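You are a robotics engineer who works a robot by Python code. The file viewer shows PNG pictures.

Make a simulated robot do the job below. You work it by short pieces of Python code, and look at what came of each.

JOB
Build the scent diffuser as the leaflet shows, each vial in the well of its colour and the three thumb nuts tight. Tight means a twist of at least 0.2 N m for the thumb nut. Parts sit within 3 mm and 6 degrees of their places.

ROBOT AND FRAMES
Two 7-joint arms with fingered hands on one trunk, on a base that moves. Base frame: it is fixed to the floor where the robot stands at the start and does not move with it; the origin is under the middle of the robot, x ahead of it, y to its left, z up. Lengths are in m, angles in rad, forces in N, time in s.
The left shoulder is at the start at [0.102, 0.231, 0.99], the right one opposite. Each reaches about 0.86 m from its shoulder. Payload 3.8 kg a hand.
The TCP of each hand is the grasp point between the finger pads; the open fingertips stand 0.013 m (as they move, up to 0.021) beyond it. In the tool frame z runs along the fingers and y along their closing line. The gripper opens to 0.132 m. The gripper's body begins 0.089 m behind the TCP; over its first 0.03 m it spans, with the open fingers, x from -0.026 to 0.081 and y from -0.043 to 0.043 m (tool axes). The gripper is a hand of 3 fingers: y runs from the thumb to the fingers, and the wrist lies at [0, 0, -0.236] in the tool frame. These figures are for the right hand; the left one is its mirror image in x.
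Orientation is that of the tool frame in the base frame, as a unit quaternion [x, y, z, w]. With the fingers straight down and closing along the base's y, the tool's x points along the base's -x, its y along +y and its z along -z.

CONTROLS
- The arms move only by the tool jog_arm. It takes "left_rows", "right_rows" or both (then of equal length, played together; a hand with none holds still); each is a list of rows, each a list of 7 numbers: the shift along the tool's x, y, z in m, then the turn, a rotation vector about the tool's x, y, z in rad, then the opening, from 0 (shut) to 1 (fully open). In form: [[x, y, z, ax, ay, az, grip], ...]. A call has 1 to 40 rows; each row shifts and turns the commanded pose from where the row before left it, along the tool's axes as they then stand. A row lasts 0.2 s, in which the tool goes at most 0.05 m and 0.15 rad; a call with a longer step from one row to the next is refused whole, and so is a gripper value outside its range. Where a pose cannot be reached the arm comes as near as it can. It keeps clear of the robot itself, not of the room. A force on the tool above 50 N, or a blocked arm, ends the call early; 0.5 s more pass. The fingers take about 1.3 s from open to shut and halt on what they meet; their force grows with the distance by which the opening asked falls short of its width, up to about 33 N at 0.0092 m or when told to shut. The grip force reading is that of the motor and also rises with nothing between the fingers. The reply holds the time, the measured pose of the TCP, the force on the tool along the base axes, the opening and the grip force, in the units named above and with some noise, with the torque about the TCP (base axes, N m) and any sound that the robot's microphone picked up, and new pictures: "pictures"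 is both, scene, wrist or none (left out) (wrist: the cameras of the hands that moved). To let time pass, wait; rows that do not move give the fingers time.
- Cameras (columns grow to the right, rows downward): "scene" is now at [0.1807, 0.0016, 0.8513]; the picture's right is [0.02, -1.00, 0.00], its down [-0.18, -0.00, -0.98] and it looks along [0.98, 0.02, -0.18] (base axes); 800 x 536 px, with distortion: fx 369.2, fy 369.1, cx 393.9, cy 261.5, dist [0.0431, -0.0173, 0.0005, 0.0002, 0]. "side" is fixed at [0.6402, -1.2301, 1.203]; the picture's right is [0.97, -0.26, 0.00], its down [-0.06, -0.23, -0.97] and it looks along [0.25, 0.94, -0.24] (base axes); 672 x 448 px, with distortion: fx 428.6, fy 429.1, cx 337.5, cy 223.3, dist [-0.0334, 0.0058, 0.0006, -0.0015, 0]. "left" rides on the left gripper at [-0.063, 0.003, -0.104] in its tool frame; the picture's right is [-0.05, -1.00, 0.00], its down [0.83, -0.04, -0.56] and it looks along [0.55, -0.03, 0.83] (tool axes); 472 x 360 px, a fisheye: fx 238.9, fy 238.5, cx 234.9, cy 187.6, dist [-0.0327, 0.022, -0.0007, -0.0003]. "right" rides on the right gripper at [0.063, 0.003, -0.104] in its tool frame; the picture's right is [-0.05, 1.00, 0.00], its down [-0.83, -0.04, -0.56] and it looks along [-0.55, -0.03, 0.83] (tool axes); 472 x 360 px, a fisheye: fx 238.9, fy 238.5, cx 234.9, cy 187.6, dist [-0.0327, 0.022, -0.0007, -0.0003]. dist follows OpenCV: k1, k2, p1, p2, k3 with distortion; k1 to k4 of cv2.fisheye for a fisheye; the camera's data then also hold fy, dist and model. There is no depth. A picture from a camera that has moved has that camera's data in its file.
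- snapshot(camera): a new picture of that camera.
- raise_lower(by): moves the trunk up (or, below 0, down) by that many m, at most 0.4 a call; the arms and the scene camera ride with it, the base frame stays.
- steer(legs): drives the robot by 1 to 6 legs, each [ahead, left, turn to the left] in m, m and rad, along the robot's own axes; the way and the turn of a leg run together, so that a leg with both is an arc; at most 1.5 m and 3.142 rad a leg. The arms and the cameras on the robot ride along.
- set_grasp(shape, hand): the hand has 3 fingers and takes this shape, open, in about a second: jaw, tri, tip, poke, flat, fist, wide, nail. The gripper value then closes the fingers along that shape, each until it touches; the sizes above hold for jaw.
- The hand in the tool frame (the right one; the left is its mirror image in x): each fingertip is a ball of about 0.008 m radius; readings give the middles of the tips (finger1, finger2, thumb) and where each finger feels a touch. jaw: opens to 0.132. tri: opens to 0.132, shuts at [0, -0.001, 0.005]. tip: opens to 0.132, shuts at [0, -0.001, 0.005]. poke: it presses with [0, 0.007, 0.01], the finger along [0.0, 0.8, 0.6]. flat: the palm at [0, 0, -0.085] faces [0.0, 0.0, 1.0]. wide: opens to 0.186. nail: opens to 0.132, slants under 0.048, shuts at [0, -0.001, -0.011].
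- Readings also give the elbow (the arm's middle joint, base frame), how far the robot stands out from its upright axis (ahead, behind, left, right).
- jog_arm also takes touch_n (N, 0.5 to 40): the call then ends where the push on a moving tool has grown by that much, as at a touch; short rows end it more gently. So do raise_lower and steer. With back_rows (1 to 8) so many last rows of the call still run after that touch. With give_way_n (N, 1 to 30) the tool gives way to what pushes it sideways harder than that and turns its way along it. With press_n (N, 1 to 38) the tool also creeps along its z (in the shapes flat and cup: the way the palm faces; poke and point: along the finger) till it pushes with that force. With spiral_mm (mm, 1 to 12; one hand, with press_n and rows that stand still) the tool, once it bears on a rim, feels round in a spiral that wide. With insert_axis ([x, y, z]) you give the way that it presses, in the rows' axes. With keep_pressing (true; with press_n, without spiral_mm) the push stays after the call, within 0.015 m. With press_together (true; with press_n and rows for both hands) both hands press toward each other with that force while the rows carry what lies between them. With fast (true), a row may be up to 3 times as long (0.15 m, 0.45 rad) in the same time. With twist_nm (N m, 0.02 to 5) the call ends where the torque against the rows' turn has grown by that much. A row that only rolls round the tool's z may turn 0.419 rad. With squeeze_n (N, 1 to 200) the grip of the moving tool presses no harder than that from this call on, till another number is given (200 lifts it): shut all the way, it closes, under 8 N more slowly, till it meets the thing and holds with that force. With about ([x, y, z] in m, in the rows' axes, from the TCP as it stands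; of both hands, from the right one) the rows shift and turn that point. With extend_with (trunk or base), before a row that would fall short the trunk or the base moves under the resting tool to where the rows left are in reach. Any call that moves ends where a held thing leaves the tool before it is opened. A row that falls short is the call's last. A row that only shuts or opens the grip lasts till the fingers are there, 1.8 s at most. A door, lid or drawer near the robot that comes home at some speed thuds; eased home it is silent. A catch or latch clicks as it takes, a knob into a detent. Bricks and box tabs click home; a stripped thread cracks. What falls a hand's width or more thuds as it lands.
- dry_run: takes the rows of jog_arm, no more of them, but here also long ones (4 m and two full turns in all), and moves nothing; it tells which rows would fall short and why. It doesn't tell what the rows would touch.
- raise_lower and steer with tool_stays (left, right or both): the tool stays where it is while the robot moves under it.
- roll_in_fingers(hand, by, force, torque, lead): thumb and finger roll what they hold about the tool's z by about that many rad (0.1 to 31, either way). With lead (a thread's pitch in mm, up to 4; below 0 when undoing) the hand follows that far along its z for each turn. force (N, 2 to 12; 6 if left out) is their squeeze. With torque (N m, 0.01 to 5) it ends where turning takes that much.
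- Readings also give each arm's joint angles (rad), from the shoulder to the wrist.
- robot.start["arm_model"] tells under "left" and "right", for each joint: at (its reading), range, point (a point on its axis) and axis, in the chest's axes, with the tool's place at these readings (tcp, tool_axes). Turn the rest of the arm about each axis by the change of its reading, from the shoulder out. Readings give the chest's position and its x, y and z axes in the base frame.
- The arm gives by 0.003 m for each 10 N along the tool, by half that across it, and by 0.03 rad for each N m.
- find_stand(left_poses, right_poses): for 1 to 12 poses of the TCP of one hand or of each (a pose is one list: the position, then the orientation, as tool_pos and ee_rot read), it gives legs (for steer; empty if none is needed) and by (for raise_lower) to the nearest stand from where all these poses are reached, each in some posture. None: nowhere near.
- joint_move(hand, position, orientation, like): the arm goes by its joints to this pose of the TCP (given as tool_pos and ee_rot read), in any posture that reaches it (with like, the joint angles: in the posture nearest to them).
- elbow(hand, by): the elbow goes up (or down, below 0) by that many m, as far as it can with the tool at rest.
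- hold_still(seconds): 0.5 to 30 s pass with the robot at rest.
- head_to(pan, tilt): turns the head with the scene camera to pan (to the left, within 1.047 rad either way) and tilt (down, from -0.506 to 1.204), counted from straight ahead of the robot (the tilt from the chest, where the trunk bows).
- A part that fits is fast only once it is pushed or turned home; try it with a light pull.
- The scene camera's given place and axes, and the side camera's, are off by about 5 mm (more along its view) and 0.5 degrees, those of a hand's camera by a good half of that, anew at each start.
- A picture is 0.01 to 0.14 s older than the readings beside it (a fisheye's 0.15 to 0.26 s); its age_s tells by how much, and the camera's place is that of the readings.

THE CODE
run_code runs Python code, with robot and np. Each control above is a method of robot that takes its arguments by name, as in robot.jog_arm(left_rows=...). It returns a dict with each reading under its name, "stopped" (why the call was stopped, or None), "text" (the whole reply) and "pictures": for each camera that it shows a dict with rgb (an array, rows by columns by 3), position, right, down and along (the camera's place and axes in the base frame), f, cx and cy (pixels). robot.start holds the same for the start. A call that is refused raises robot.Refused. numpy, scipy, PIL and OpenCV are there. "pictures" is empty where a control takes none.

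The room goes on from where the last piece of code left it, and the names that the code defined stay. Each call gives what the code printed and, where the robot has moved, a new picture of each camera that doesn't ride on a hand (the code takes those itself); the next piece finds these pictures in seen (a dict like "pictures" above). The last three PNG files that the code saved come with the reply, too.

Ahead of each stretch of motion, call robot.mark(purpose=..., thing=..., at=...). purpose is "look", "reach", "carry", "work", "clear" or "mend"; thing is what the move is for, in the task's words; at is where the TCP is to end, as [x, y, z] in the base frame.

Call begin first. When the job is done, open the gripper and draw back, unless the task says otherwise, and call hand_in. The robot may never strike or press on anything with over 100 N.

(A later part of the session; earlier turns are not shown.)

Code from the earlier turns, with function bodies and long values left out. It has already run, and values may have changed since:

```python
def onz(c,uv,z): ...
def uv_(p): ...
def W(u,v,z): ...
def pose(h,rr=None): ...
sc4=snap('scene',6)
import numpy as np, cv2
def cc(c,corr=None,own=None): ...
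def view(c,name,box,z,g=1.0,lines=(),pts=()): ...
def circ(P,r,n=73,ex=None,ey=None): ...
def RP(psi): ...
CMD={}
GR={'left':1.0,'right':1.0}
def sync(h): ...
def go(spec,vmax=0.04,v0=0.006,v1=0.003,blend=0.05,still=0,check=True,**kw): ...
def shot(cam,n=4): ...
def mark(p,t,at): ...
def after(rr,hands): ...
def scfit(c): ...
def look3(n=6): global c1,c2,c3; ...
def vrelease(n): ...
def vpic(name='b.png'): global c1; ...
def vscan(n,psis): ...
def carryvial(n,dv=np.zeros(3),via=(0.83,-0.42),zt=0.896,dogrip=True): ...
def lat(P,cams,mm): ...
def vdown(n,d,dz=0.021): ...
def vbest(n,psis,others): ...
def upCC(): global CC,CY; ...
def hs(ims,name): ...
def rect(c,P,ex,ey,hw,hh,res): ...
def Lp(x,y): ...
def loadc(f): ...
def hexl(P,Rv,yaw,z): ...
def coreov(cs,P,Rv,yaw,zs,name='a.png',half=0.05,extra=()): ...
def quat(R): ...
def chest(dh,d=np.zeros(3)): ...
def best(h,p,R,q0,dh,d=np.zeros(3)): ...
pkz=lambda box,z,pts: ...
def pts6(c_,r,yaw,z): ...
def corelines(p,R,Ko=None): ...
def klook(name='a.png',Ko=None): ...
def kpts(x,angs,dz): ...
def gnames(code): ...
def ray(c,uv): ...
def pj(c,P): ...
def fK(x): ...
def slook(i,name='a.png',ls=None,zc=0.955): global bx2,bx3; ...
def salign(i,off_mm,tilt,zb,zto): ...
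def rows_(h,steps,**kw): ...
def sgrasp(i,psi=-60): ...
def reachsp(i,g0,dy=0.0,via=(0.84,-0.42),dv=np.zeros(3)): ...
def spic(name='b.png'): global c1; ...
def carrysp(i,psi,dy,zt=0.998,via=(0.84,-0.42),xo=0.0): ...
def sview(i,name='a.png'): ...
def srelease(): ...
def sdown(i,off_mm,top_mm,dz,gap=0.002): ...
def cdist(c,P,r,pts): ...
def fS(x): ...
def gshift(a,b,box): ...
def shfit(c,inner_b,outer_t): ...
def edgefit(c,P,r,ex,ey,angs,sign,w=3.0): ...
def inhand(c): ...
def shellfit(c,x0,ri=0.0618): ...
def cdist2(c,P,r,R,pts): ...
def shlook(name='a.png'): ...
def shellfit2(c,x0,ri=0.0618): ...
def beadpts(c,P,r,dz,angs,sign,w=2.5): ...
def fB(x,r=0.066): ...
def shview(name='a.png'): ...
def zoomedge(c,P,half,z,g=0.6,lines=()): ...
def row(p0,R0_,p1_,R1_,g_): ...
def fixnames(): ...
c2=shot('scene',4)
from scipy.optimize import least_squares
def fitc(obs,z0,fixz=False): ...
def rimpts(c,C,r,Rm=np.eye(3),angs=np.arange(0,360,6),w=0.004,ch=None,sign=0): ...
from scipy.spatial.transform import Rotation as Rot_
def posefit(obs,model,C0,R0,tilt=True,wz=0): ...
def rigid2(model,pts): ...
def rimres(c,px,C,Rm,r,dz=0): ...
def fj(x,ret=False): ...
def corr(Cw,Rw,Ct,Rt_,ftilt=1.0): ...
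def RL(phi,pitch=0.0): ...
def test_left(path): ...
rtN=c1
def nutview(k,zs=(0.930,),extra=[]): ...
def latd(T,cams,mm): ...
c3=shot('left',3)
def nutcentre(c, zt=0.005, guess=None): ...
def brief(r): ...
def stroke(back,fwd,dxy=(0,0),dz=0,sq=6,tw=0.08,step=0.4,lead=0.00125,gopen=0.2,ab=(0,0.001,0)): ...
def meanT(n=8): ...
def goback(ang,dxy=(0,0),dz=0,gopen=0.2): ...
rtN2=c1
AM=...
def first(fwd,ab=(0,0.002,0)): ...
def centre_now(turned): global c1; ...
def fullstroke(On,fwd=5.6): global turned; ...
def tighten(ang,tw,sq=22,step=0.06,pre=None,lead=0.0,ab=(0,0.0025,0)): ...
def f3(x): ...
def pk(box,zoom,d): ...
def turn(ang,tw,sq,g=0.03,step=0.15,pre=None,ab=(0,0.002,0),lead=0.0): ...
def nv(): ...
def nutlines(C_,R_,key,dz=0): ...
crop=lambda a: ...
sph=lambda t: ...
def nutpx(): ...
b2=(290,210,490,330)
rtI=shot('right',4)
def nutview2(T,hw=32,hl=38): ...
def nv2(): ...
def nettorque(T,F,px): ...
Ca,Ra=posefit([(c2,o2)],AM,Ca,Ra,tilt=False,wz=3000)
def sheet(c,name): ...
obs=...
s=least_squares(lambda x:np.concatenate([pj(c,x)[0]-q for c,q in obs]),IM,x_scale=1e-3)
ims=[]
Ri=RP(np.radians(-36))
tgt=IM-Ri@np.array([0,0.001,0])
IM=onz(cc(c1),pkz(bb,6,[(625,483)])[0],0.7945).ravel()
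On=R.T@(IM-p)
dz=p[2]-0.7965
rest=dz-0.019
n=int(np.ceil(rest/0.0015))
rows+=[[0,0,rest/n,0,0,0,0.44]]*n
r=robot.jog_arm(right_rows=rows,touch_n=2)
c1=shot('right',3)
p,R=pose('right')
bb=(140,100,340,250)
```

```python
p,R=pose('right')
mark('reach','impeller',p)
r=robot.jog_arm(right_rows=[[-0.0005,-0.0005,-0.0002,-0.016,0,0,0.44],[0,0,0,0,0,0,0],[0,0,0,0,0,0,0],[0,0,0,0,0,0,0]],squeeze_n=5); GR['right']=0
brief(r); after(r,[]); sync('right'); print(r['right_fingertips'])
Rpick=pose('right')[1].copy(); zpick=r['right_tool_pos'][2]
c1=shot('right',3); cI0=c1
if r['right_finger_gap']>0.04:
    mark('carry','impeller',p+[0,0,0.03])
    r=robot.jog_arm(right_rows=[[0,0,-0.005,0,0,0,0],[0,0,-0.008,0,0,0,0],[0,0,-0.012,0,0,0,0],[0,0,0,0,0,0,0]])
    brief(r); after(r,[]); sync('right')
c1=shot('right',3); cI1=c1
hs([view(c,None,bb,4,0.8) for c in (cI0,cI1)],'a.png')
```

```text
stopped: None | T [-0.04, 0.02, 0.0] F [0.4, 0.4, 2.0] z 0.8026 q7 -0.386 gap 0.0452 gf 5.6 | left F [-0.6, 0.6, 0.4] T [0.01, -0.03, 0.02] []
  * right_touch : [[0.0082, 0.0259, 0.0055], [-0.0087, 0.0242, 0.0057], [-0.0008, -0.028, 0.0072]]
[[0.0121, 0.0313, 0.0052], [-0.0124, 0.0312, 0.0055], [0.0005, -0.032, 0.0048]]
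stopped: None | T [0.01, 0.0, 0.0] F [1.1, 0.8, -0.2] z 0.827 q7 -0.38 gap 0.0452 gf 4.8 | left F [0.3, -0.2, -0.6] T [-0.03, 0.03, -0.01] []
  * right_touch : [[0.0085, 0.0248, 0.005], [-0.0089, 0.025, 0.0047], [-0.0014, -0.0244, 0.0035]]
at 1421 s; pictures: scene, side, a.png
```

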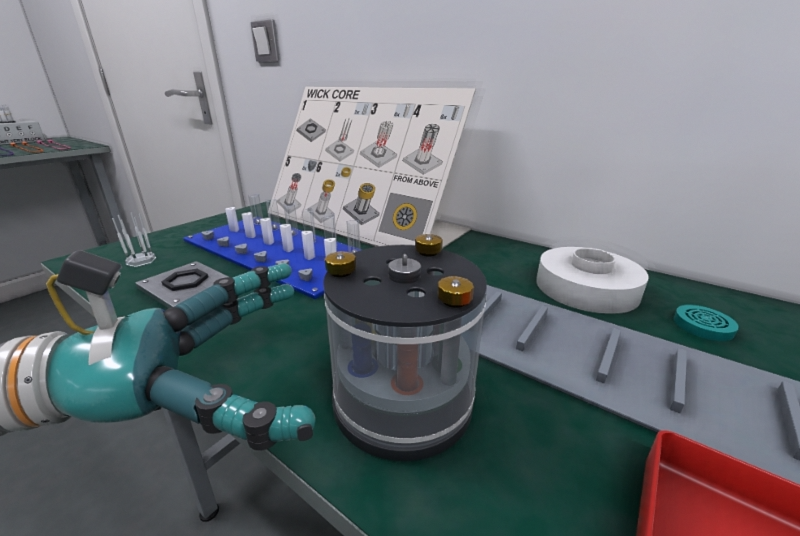

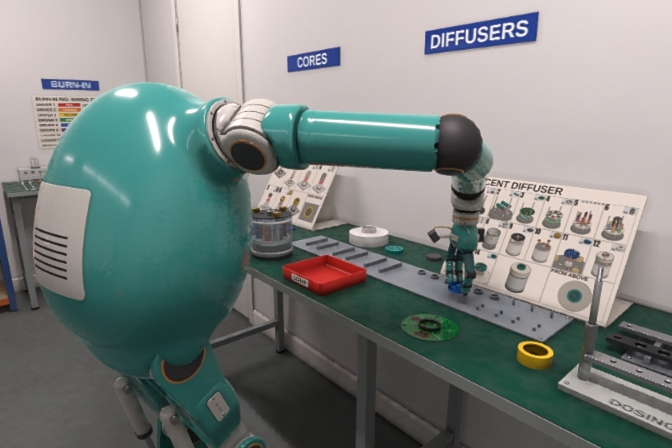

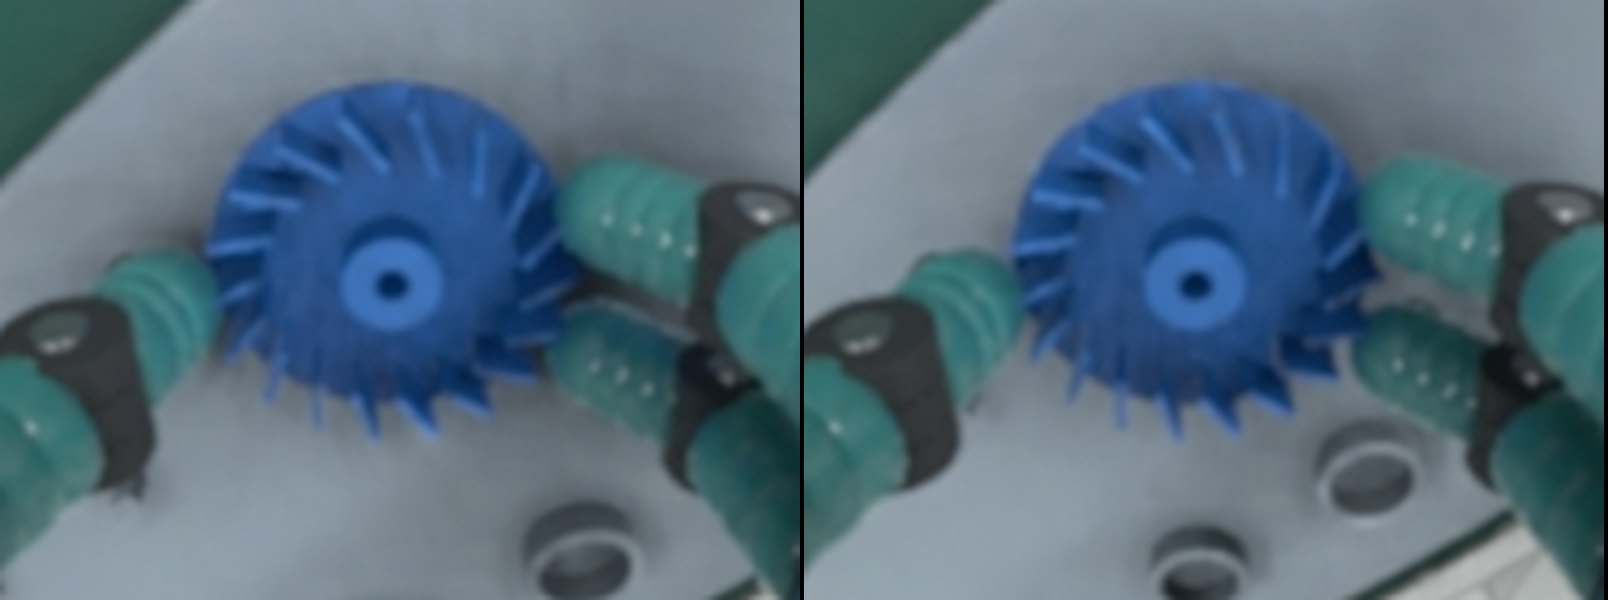

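```python
p,R=pose('right')
S=Ca+Ra@AM['s']
tgt=S-Rpick@np.array([0,0.001,0.0152]); tgt[2]+=0.005
mark('carry','impeller',tgt)
r=go({'right':[(W(0.87,-0.80,0.90),Rpick,0),(W(0.77,-0.38,0.985),Rpick,0),(tgt+[0,0,0.02],Rpick,0),(tgt,Rpick,0)]},vmax=0.04,still=2)
def impview():
    look3()
    ln=[np.array([[S[0],S[1],0.913],[S[0],S[1],0.965]])]
    q=pj(c2,S+[0,0,0.003])[0]; bs=(int(q[0])-50,int(q[1])-35,int(q[0])+50,int(q[1])+35)
    q=pj(c3,S+[0,0,0.003])[0]; bl=(int(q[0])-60,max(0,int(q[1])-30),int(q[0])+60,max(0,int(q[1])-30)+65)
    view(c2,'a.png',bs,14,0.7,lines=ln); view(c3,'b.png',bl,14,0.7,lines=ln)
    view(c1,'c.png',(140,60,340,250),6,0.7,lines=ln)
    mm=lambda c,z:z*np.linalg.norm(pj(c,S+0.001*np.array(c['right']))[0]-pj(c,S)[0])
    print('zoomed px per mm: scene',round(mm(c2,14),1),'left',round(mm(c3,14),1))
    return bs,bl
bs,bl=impview()
print(Rot_.from_matrix(pose('right')[1]@Rpick.T).as_rotvec().round(4))
```

```text
* right_touch : [[0.0087, 0.0244, 0.0051], [-0.0087, 0.0247, 0.005], [-0.001, -0.0251, 0.0034]]
right uv [ 0.736  -0.2628  0.948 ] err mm [-0.5  0.3 -4.7] mrad [-1. -2. -0.] gap 0.045 gf 4.8 F [ 0.7 -0.3  0. ] T [0.02 0.05 0.01] q [1.679, 0.202, -1.122, 1.274, 1.398, -1.676, 0.71]
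zoomed px per mm: scene 17.7 left 18.2
[-0.0002 -0.002  -0.    ]
at 1425 s; pictures: scene, side, a.png, b.png, c.png
```

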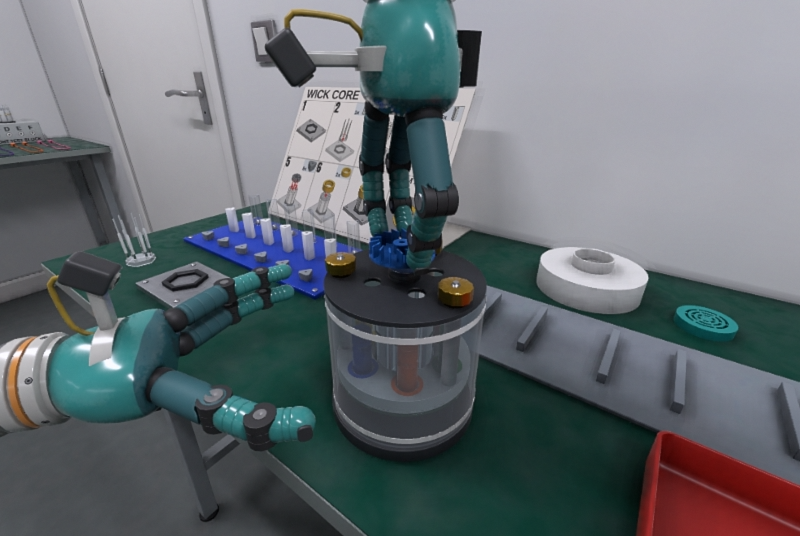

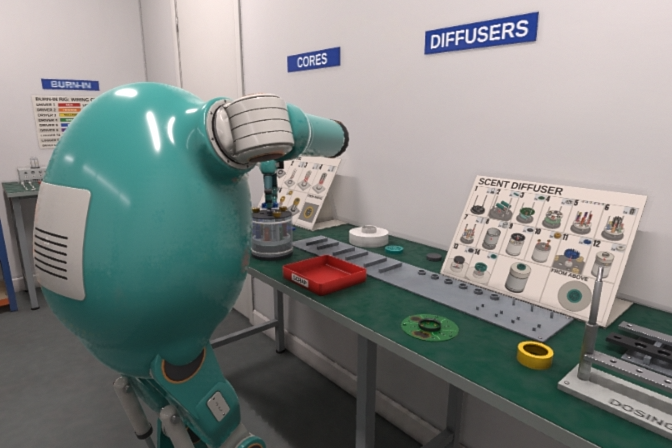

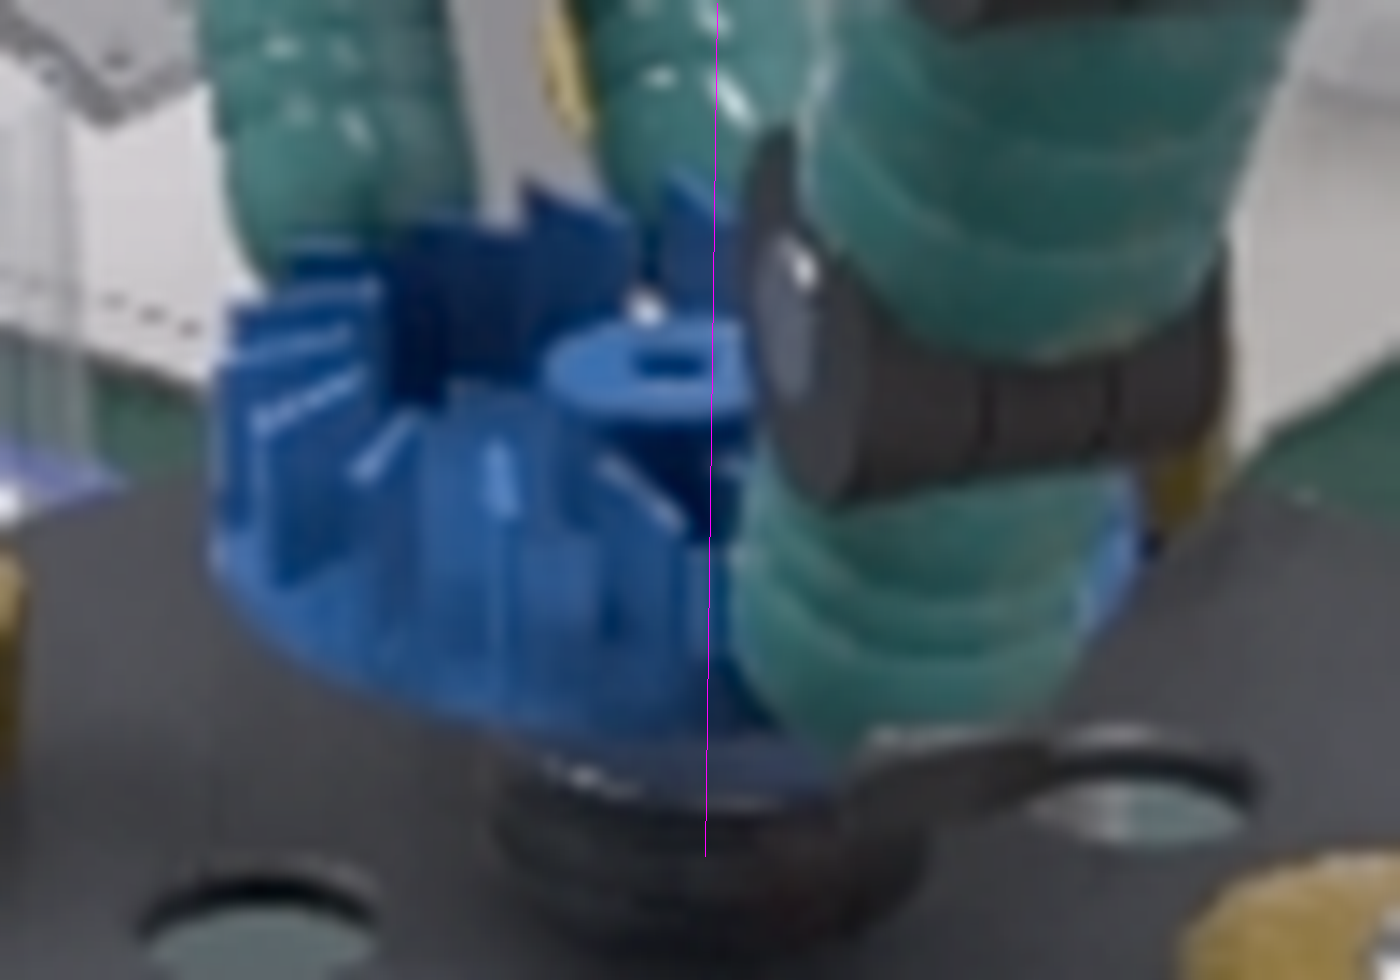

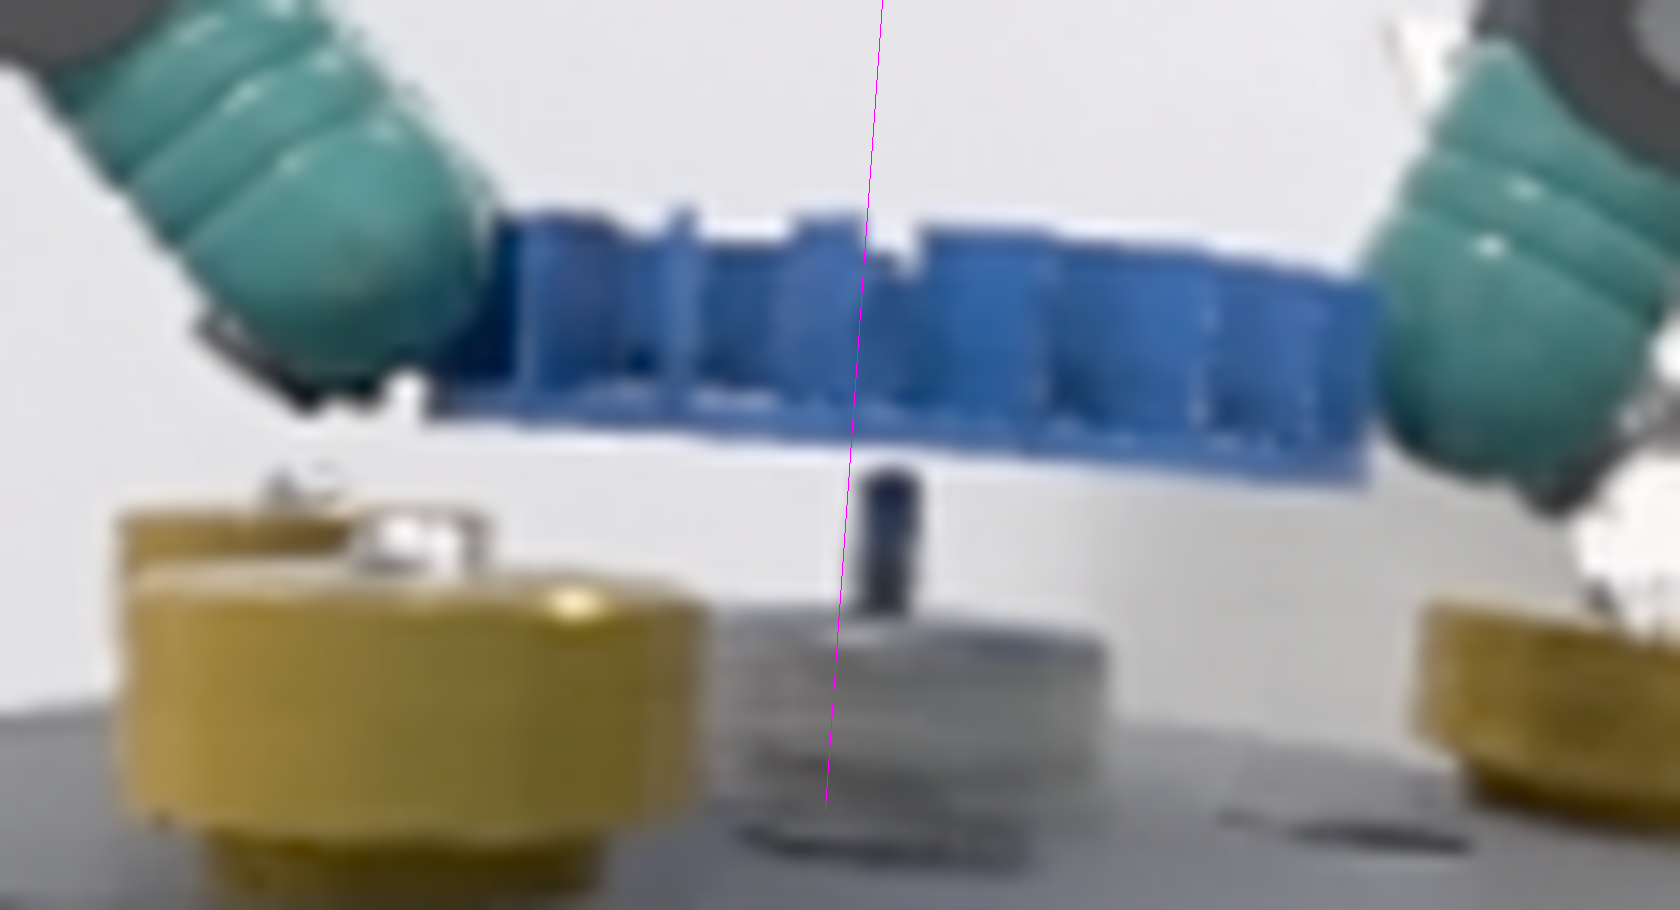

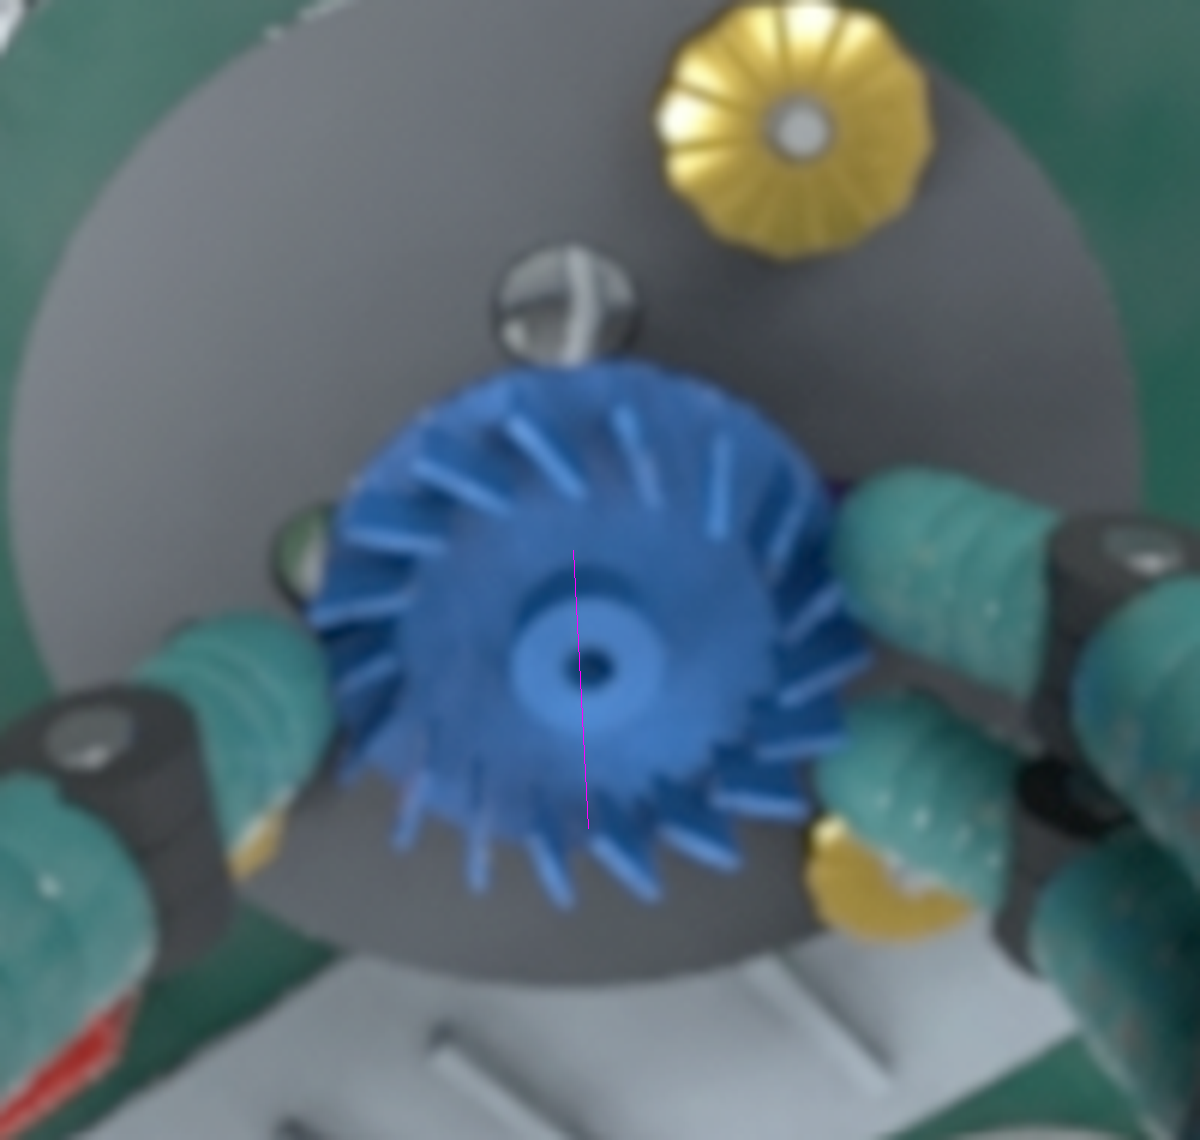

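```python
d=latd(S,[c2,c3],[2.1,0.0]); print(d)
p,R=pose('right')
mark('carry','impeller',p+d)
r=rows_('right',[(d,0),(np.zeros(3),0),(np.zeros(3),0)])
bs,bl=impview()
```

```text
[ 0.0022 -0.0005  0.    ]
  * right_touch : [[0.0093, 0.0248, 0.0051], [-0.0091, 0.0248, 0.0053], [-0.0005, -0.0243, 0.0032]]
right uv [ 0.7375 -0.265   0.9491] err mm [-0.8 -0.5 -3.6] mrad [ 2. -1. -2.] gap 0.045 gf 5.4 F [-0.8  0.  -0.7] T [ 0.01 -0.04  0.  ] q [1.679, 0.208, -1.121, 1.274, 1.398, -1.676, 0.707]
zoomed px per mm: scene 17.7 left 18.2
at 1426 s; pictures: scene, side, a.png, b.png, c.png
```

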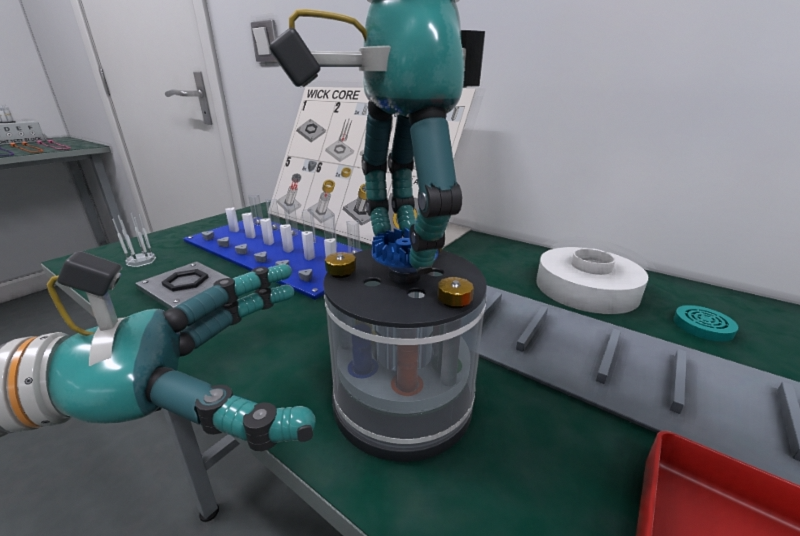

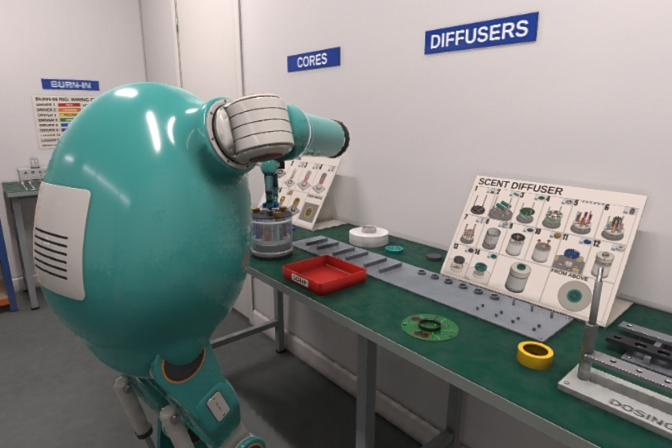

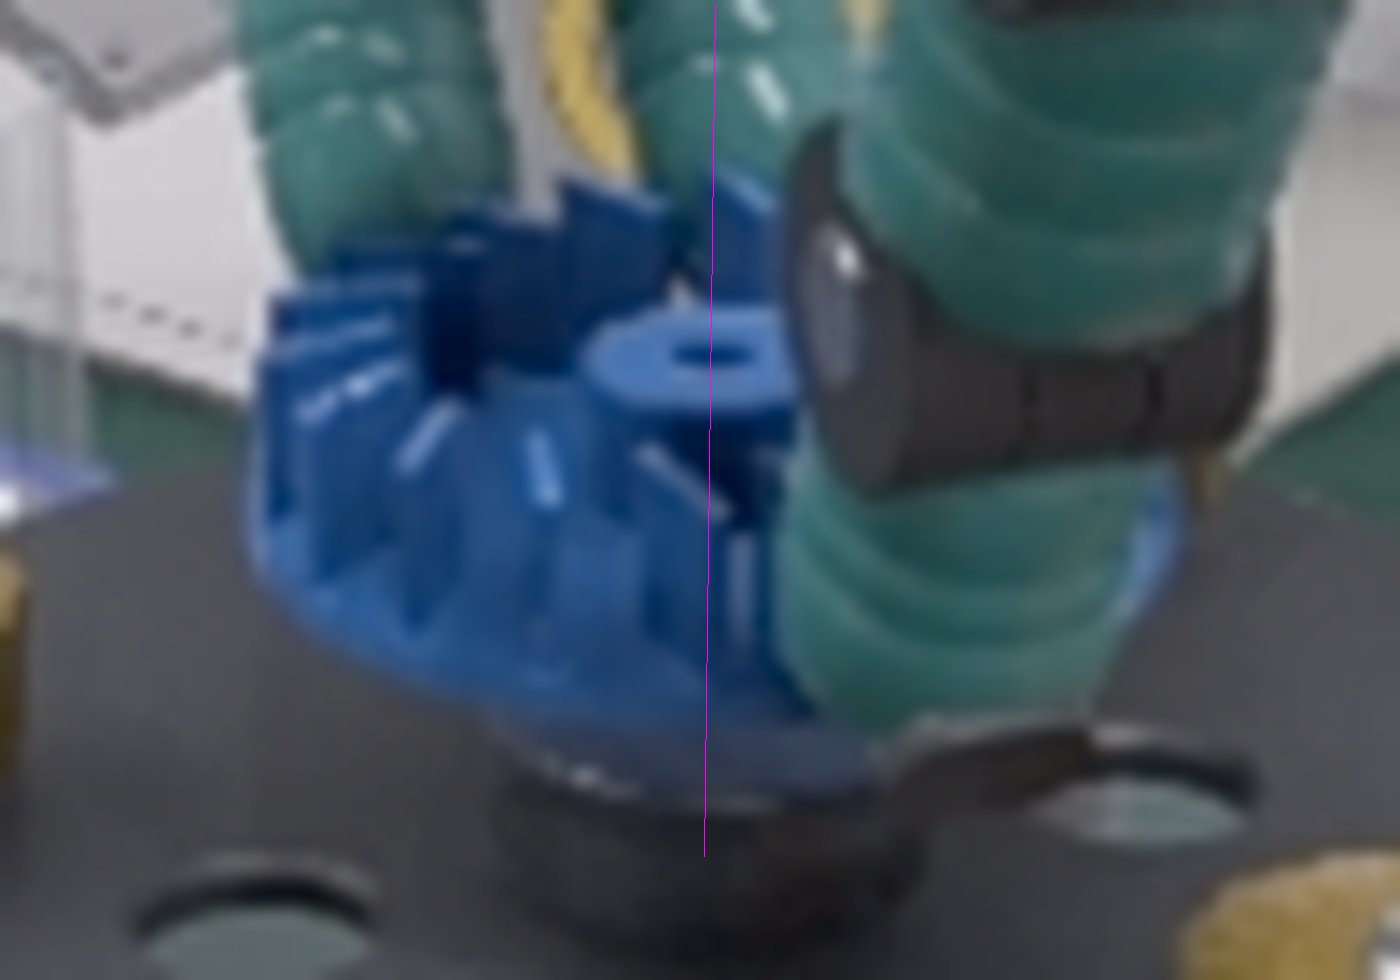

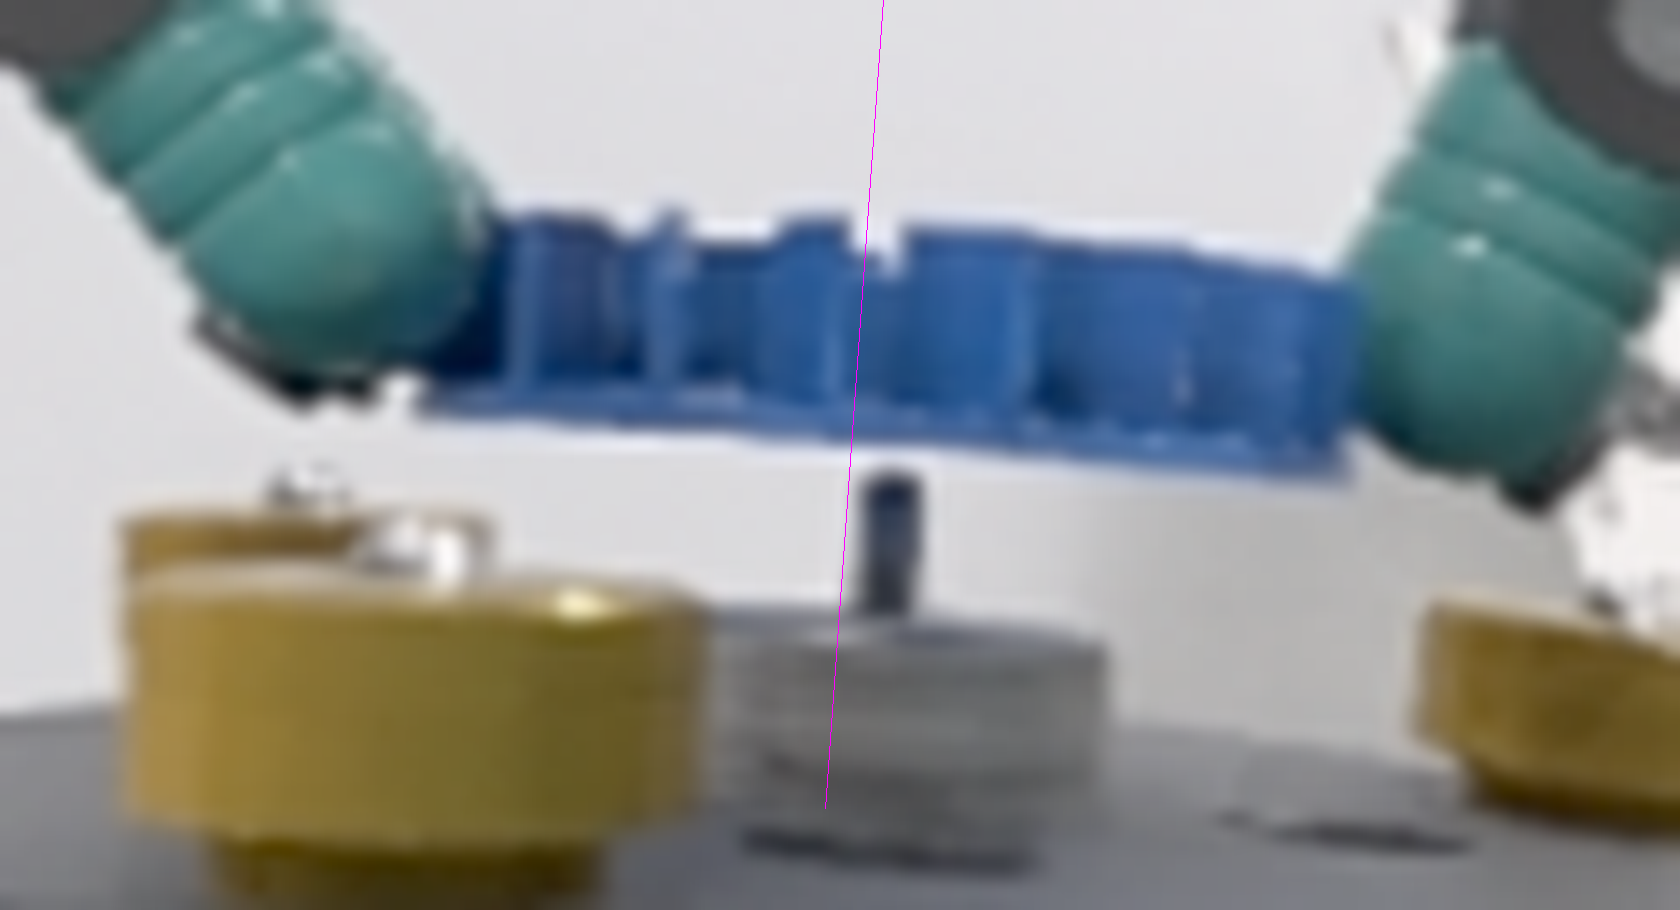

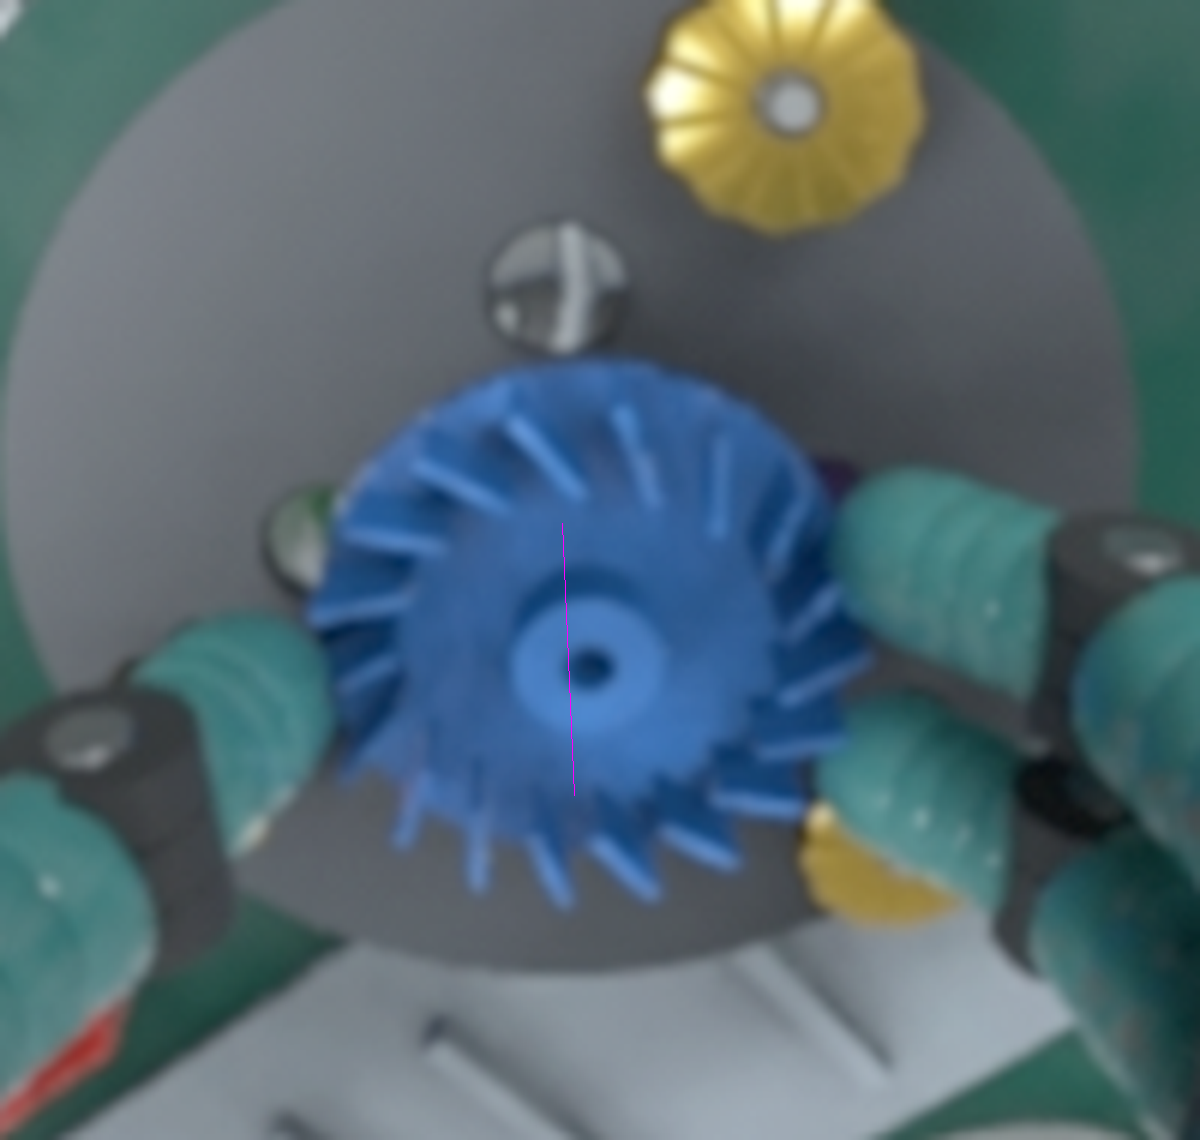

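```python
d=latd(S,[c2,c3],[0.05,0.8]); print(d)
p,R=pose('right')
mark('carry','impeller',p+d-[0,0,0.011])
z0=p[2]
r=rows_('right',[(d,0)]+[(np.array([0,0,-0.0012]),0)]*4+[(np.array([0,0,-0.0015]),0)]*5,touch_n=2.5)
brief(r); print('down',z0-r['right_tool_pos'][2])
bs,bl=impview()
```

```text
[-0.0004 -0.0007  0.    ]
STOPPED: stopped in row 10 (right hand): the force on the tool changed by as much as was asked; the commanded pose now lies on the row's line, as far along as the tool got
  * right_touch : [[0.0094, 0.0247, 0.0053], [-0.0086, 0.0248, 0.0049], [-0.0019, -0.0244, 0.0049]]
  * heard : snap
  * stopped in row 10 (right hand) : the force on the tool changed by as much as was asked; the commanded pose now lies on the row's line, as far along as the tool got
right uv [ 0.7376 -0.2638  0.9383] err mm [-0.   1.2 -2.1] mrad [ 2. -1.  0.] gap 0.045 gf 5.1 F [ 0.4 -0.2  2.4] T [ 0.   -0.01  0.02] q [1.66, 0.204, -1.131, 1.278, 1.384, -1.663, 0.707]
stopped: stopped in row 10 (right hand): the force on the tool changed by as much as was asked; the commanded pose now lies on the row's line, as far along as the tool got | T [0.01, -0.01, 0.02] F [0.4, 0.0, 2.4] z 0.9383 q7 0.707 gap 0.045 gf 5.1 | left F [-0.6, -0.4, -0.3] T [-0.01, 0.03, -0.01] ['heard: snap']
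down 0.010800000000000032
zoomed px per mm: scene 17.7 left 18.2
at 1429 s; pictures: scene, side, a.png, b.png, c.png
```

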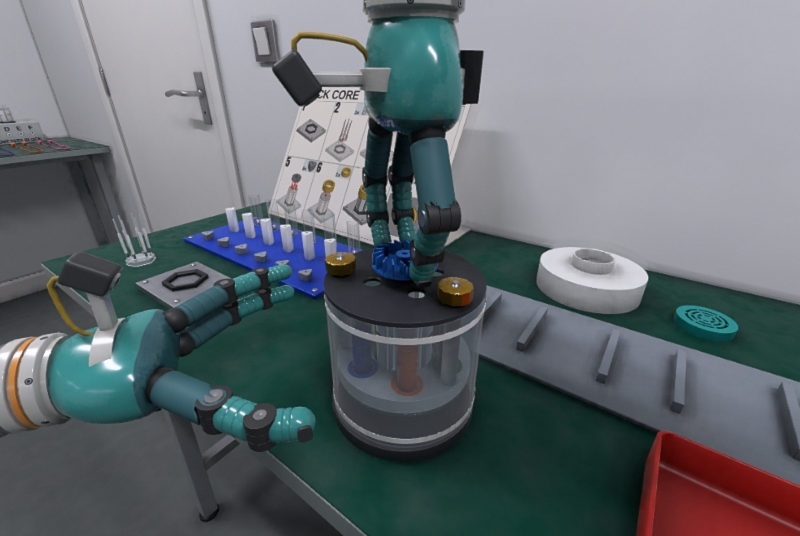

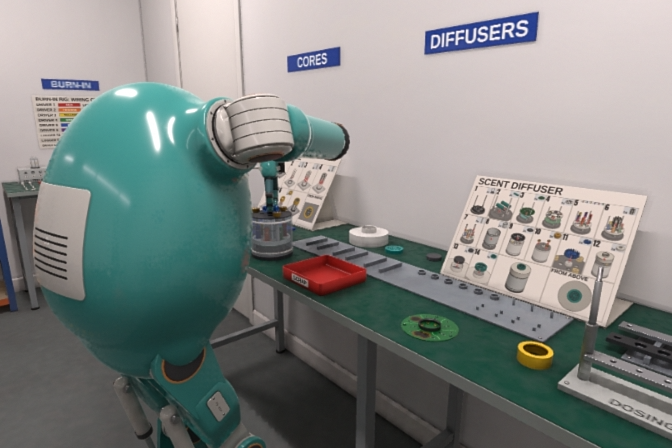

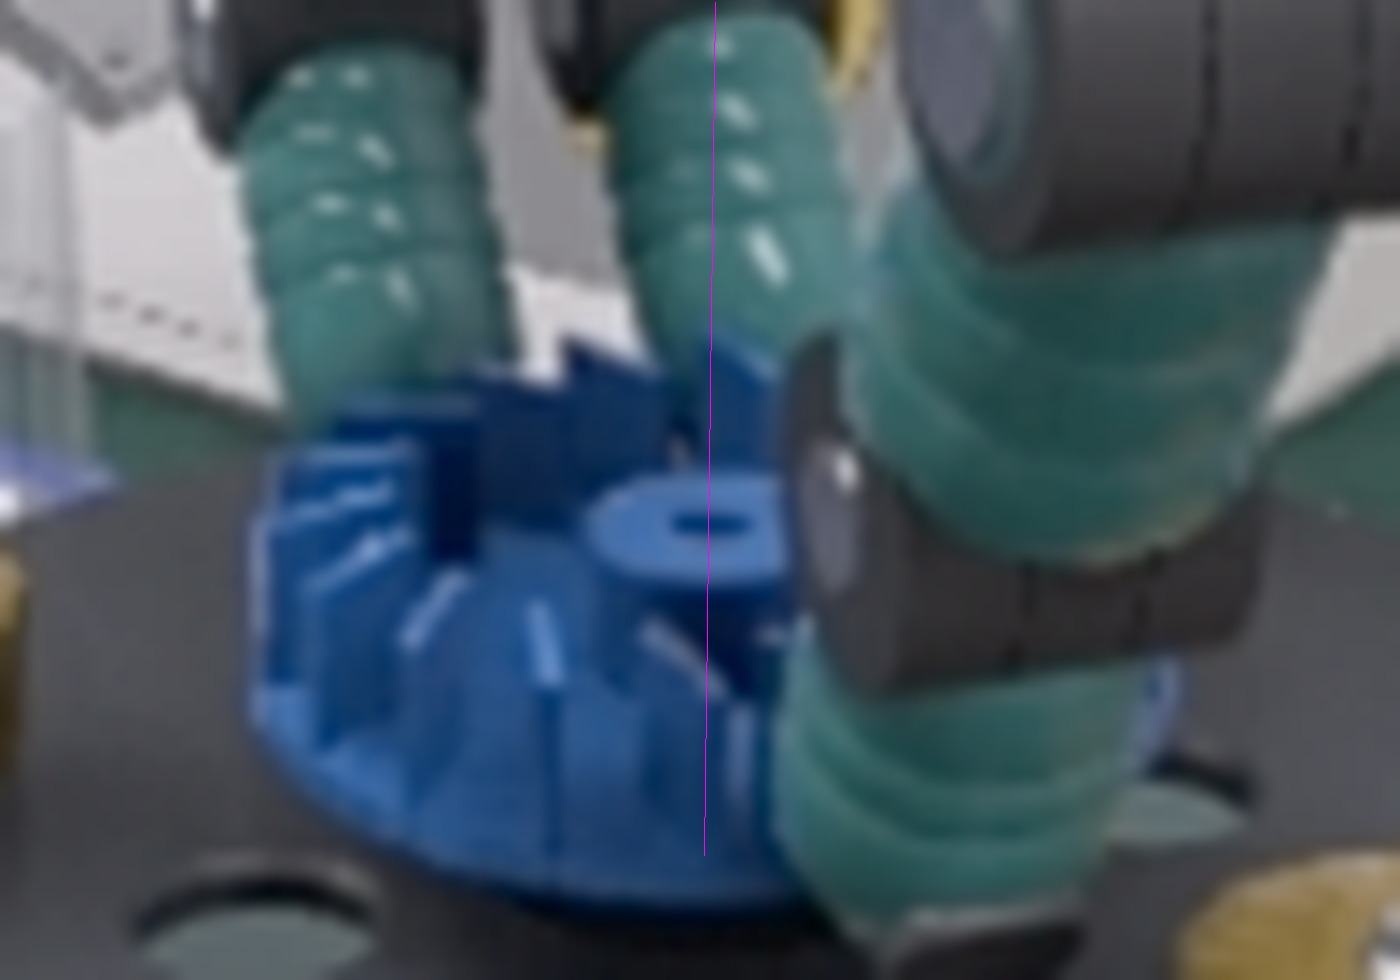

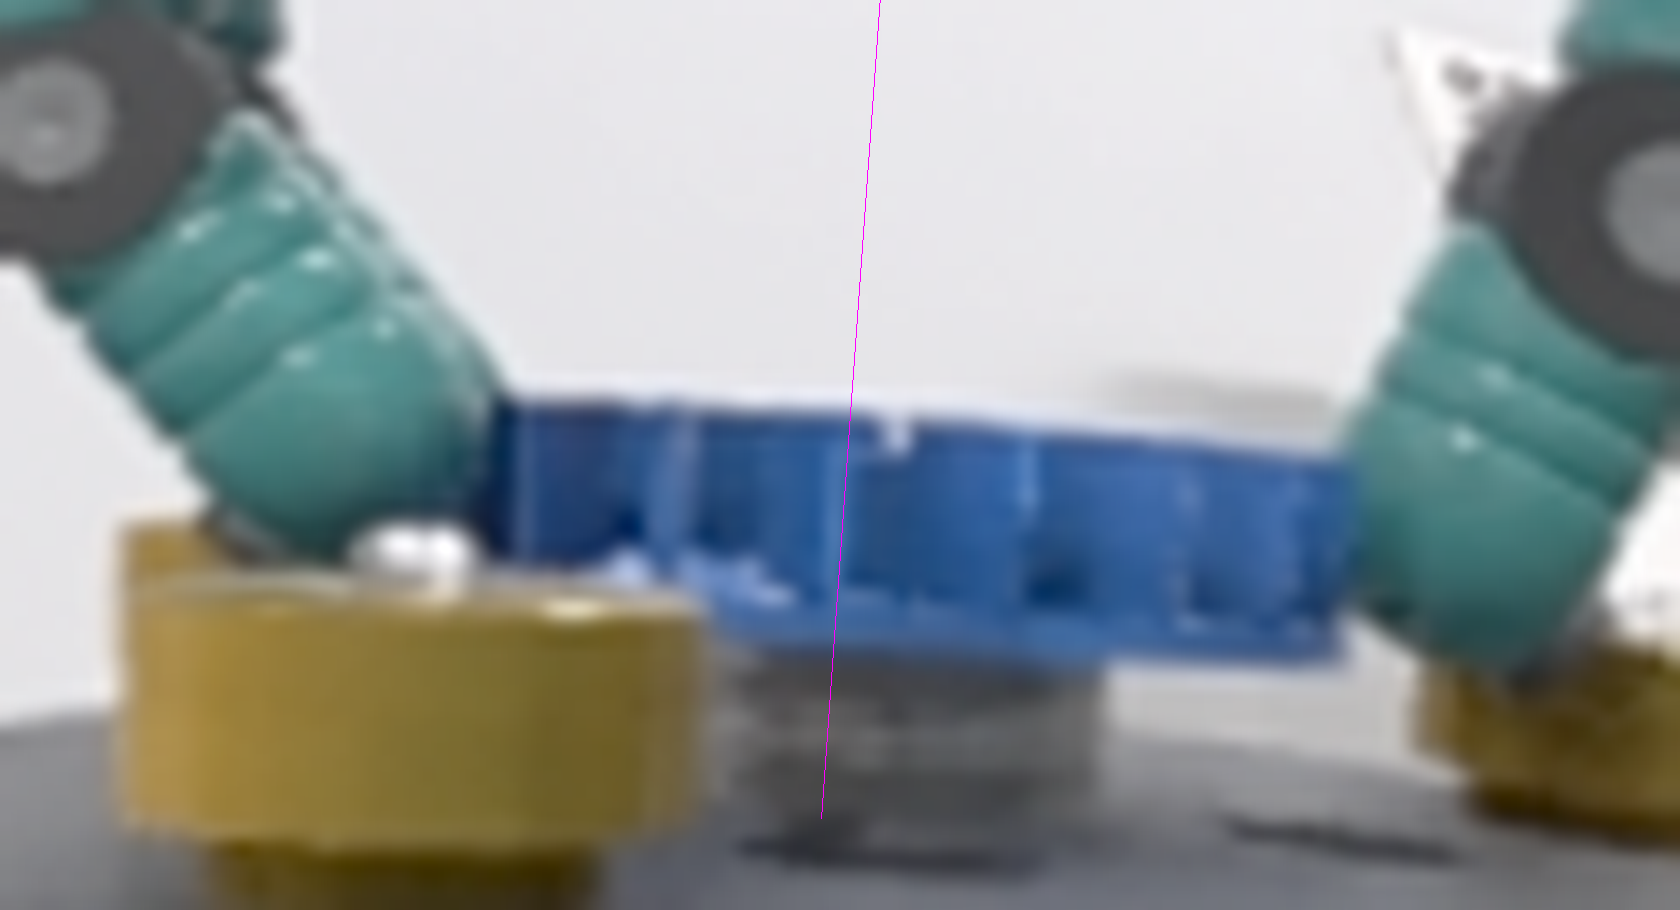

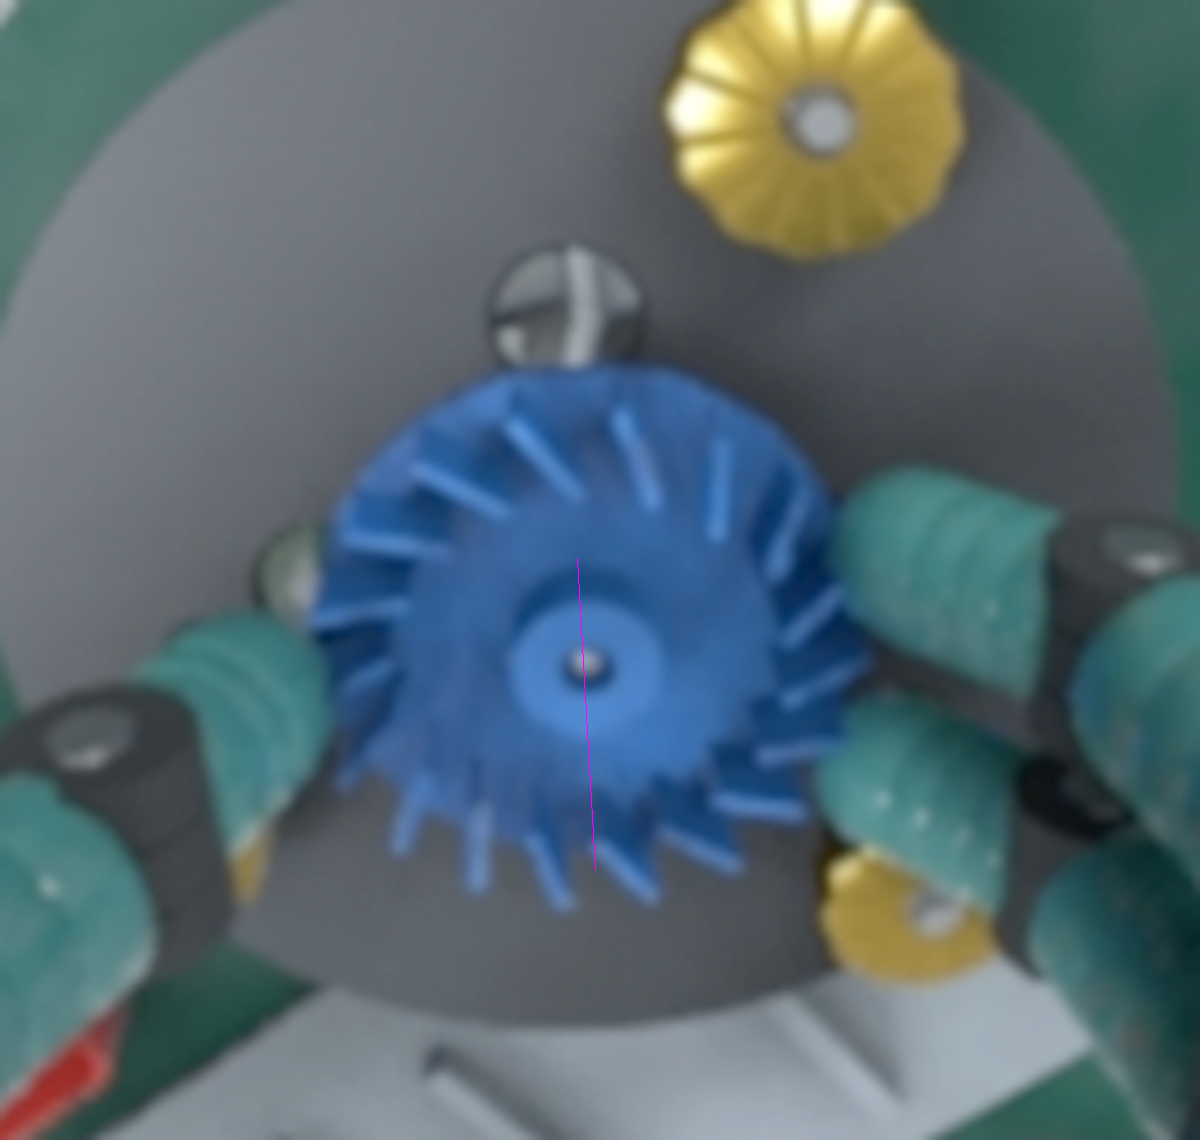

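```python
p,R=pose('right')
mark('clear','impeller',p+[0,0,0.055])
r=robot.jog_arm(right_rows=[[0,0,0,0,0,0,0.41],[0,0,-0.007,0,0,0,0.41],[0,0,-0.020,0,0,0,0.43],[0,0,-0.030,0,0,0,0.47],[0,0,0,0,0,0,0.47]]); GR['right']=0.47
after(r,[]); sync('right'); print([l for l in r['text'].split('\n') if 'heard' in l])
look3()
view(c3,'b.png',(130,40,330,140),8,0.7)
scX=shot('scene',10)
view(scX,'a.png',(525,235,750,350),8,1.0)
view(scX,'c.png',b2,7,0.7)
```

```text
[]
at 1431 s; pictures: scene, side, b.png, a.png, c.png
```

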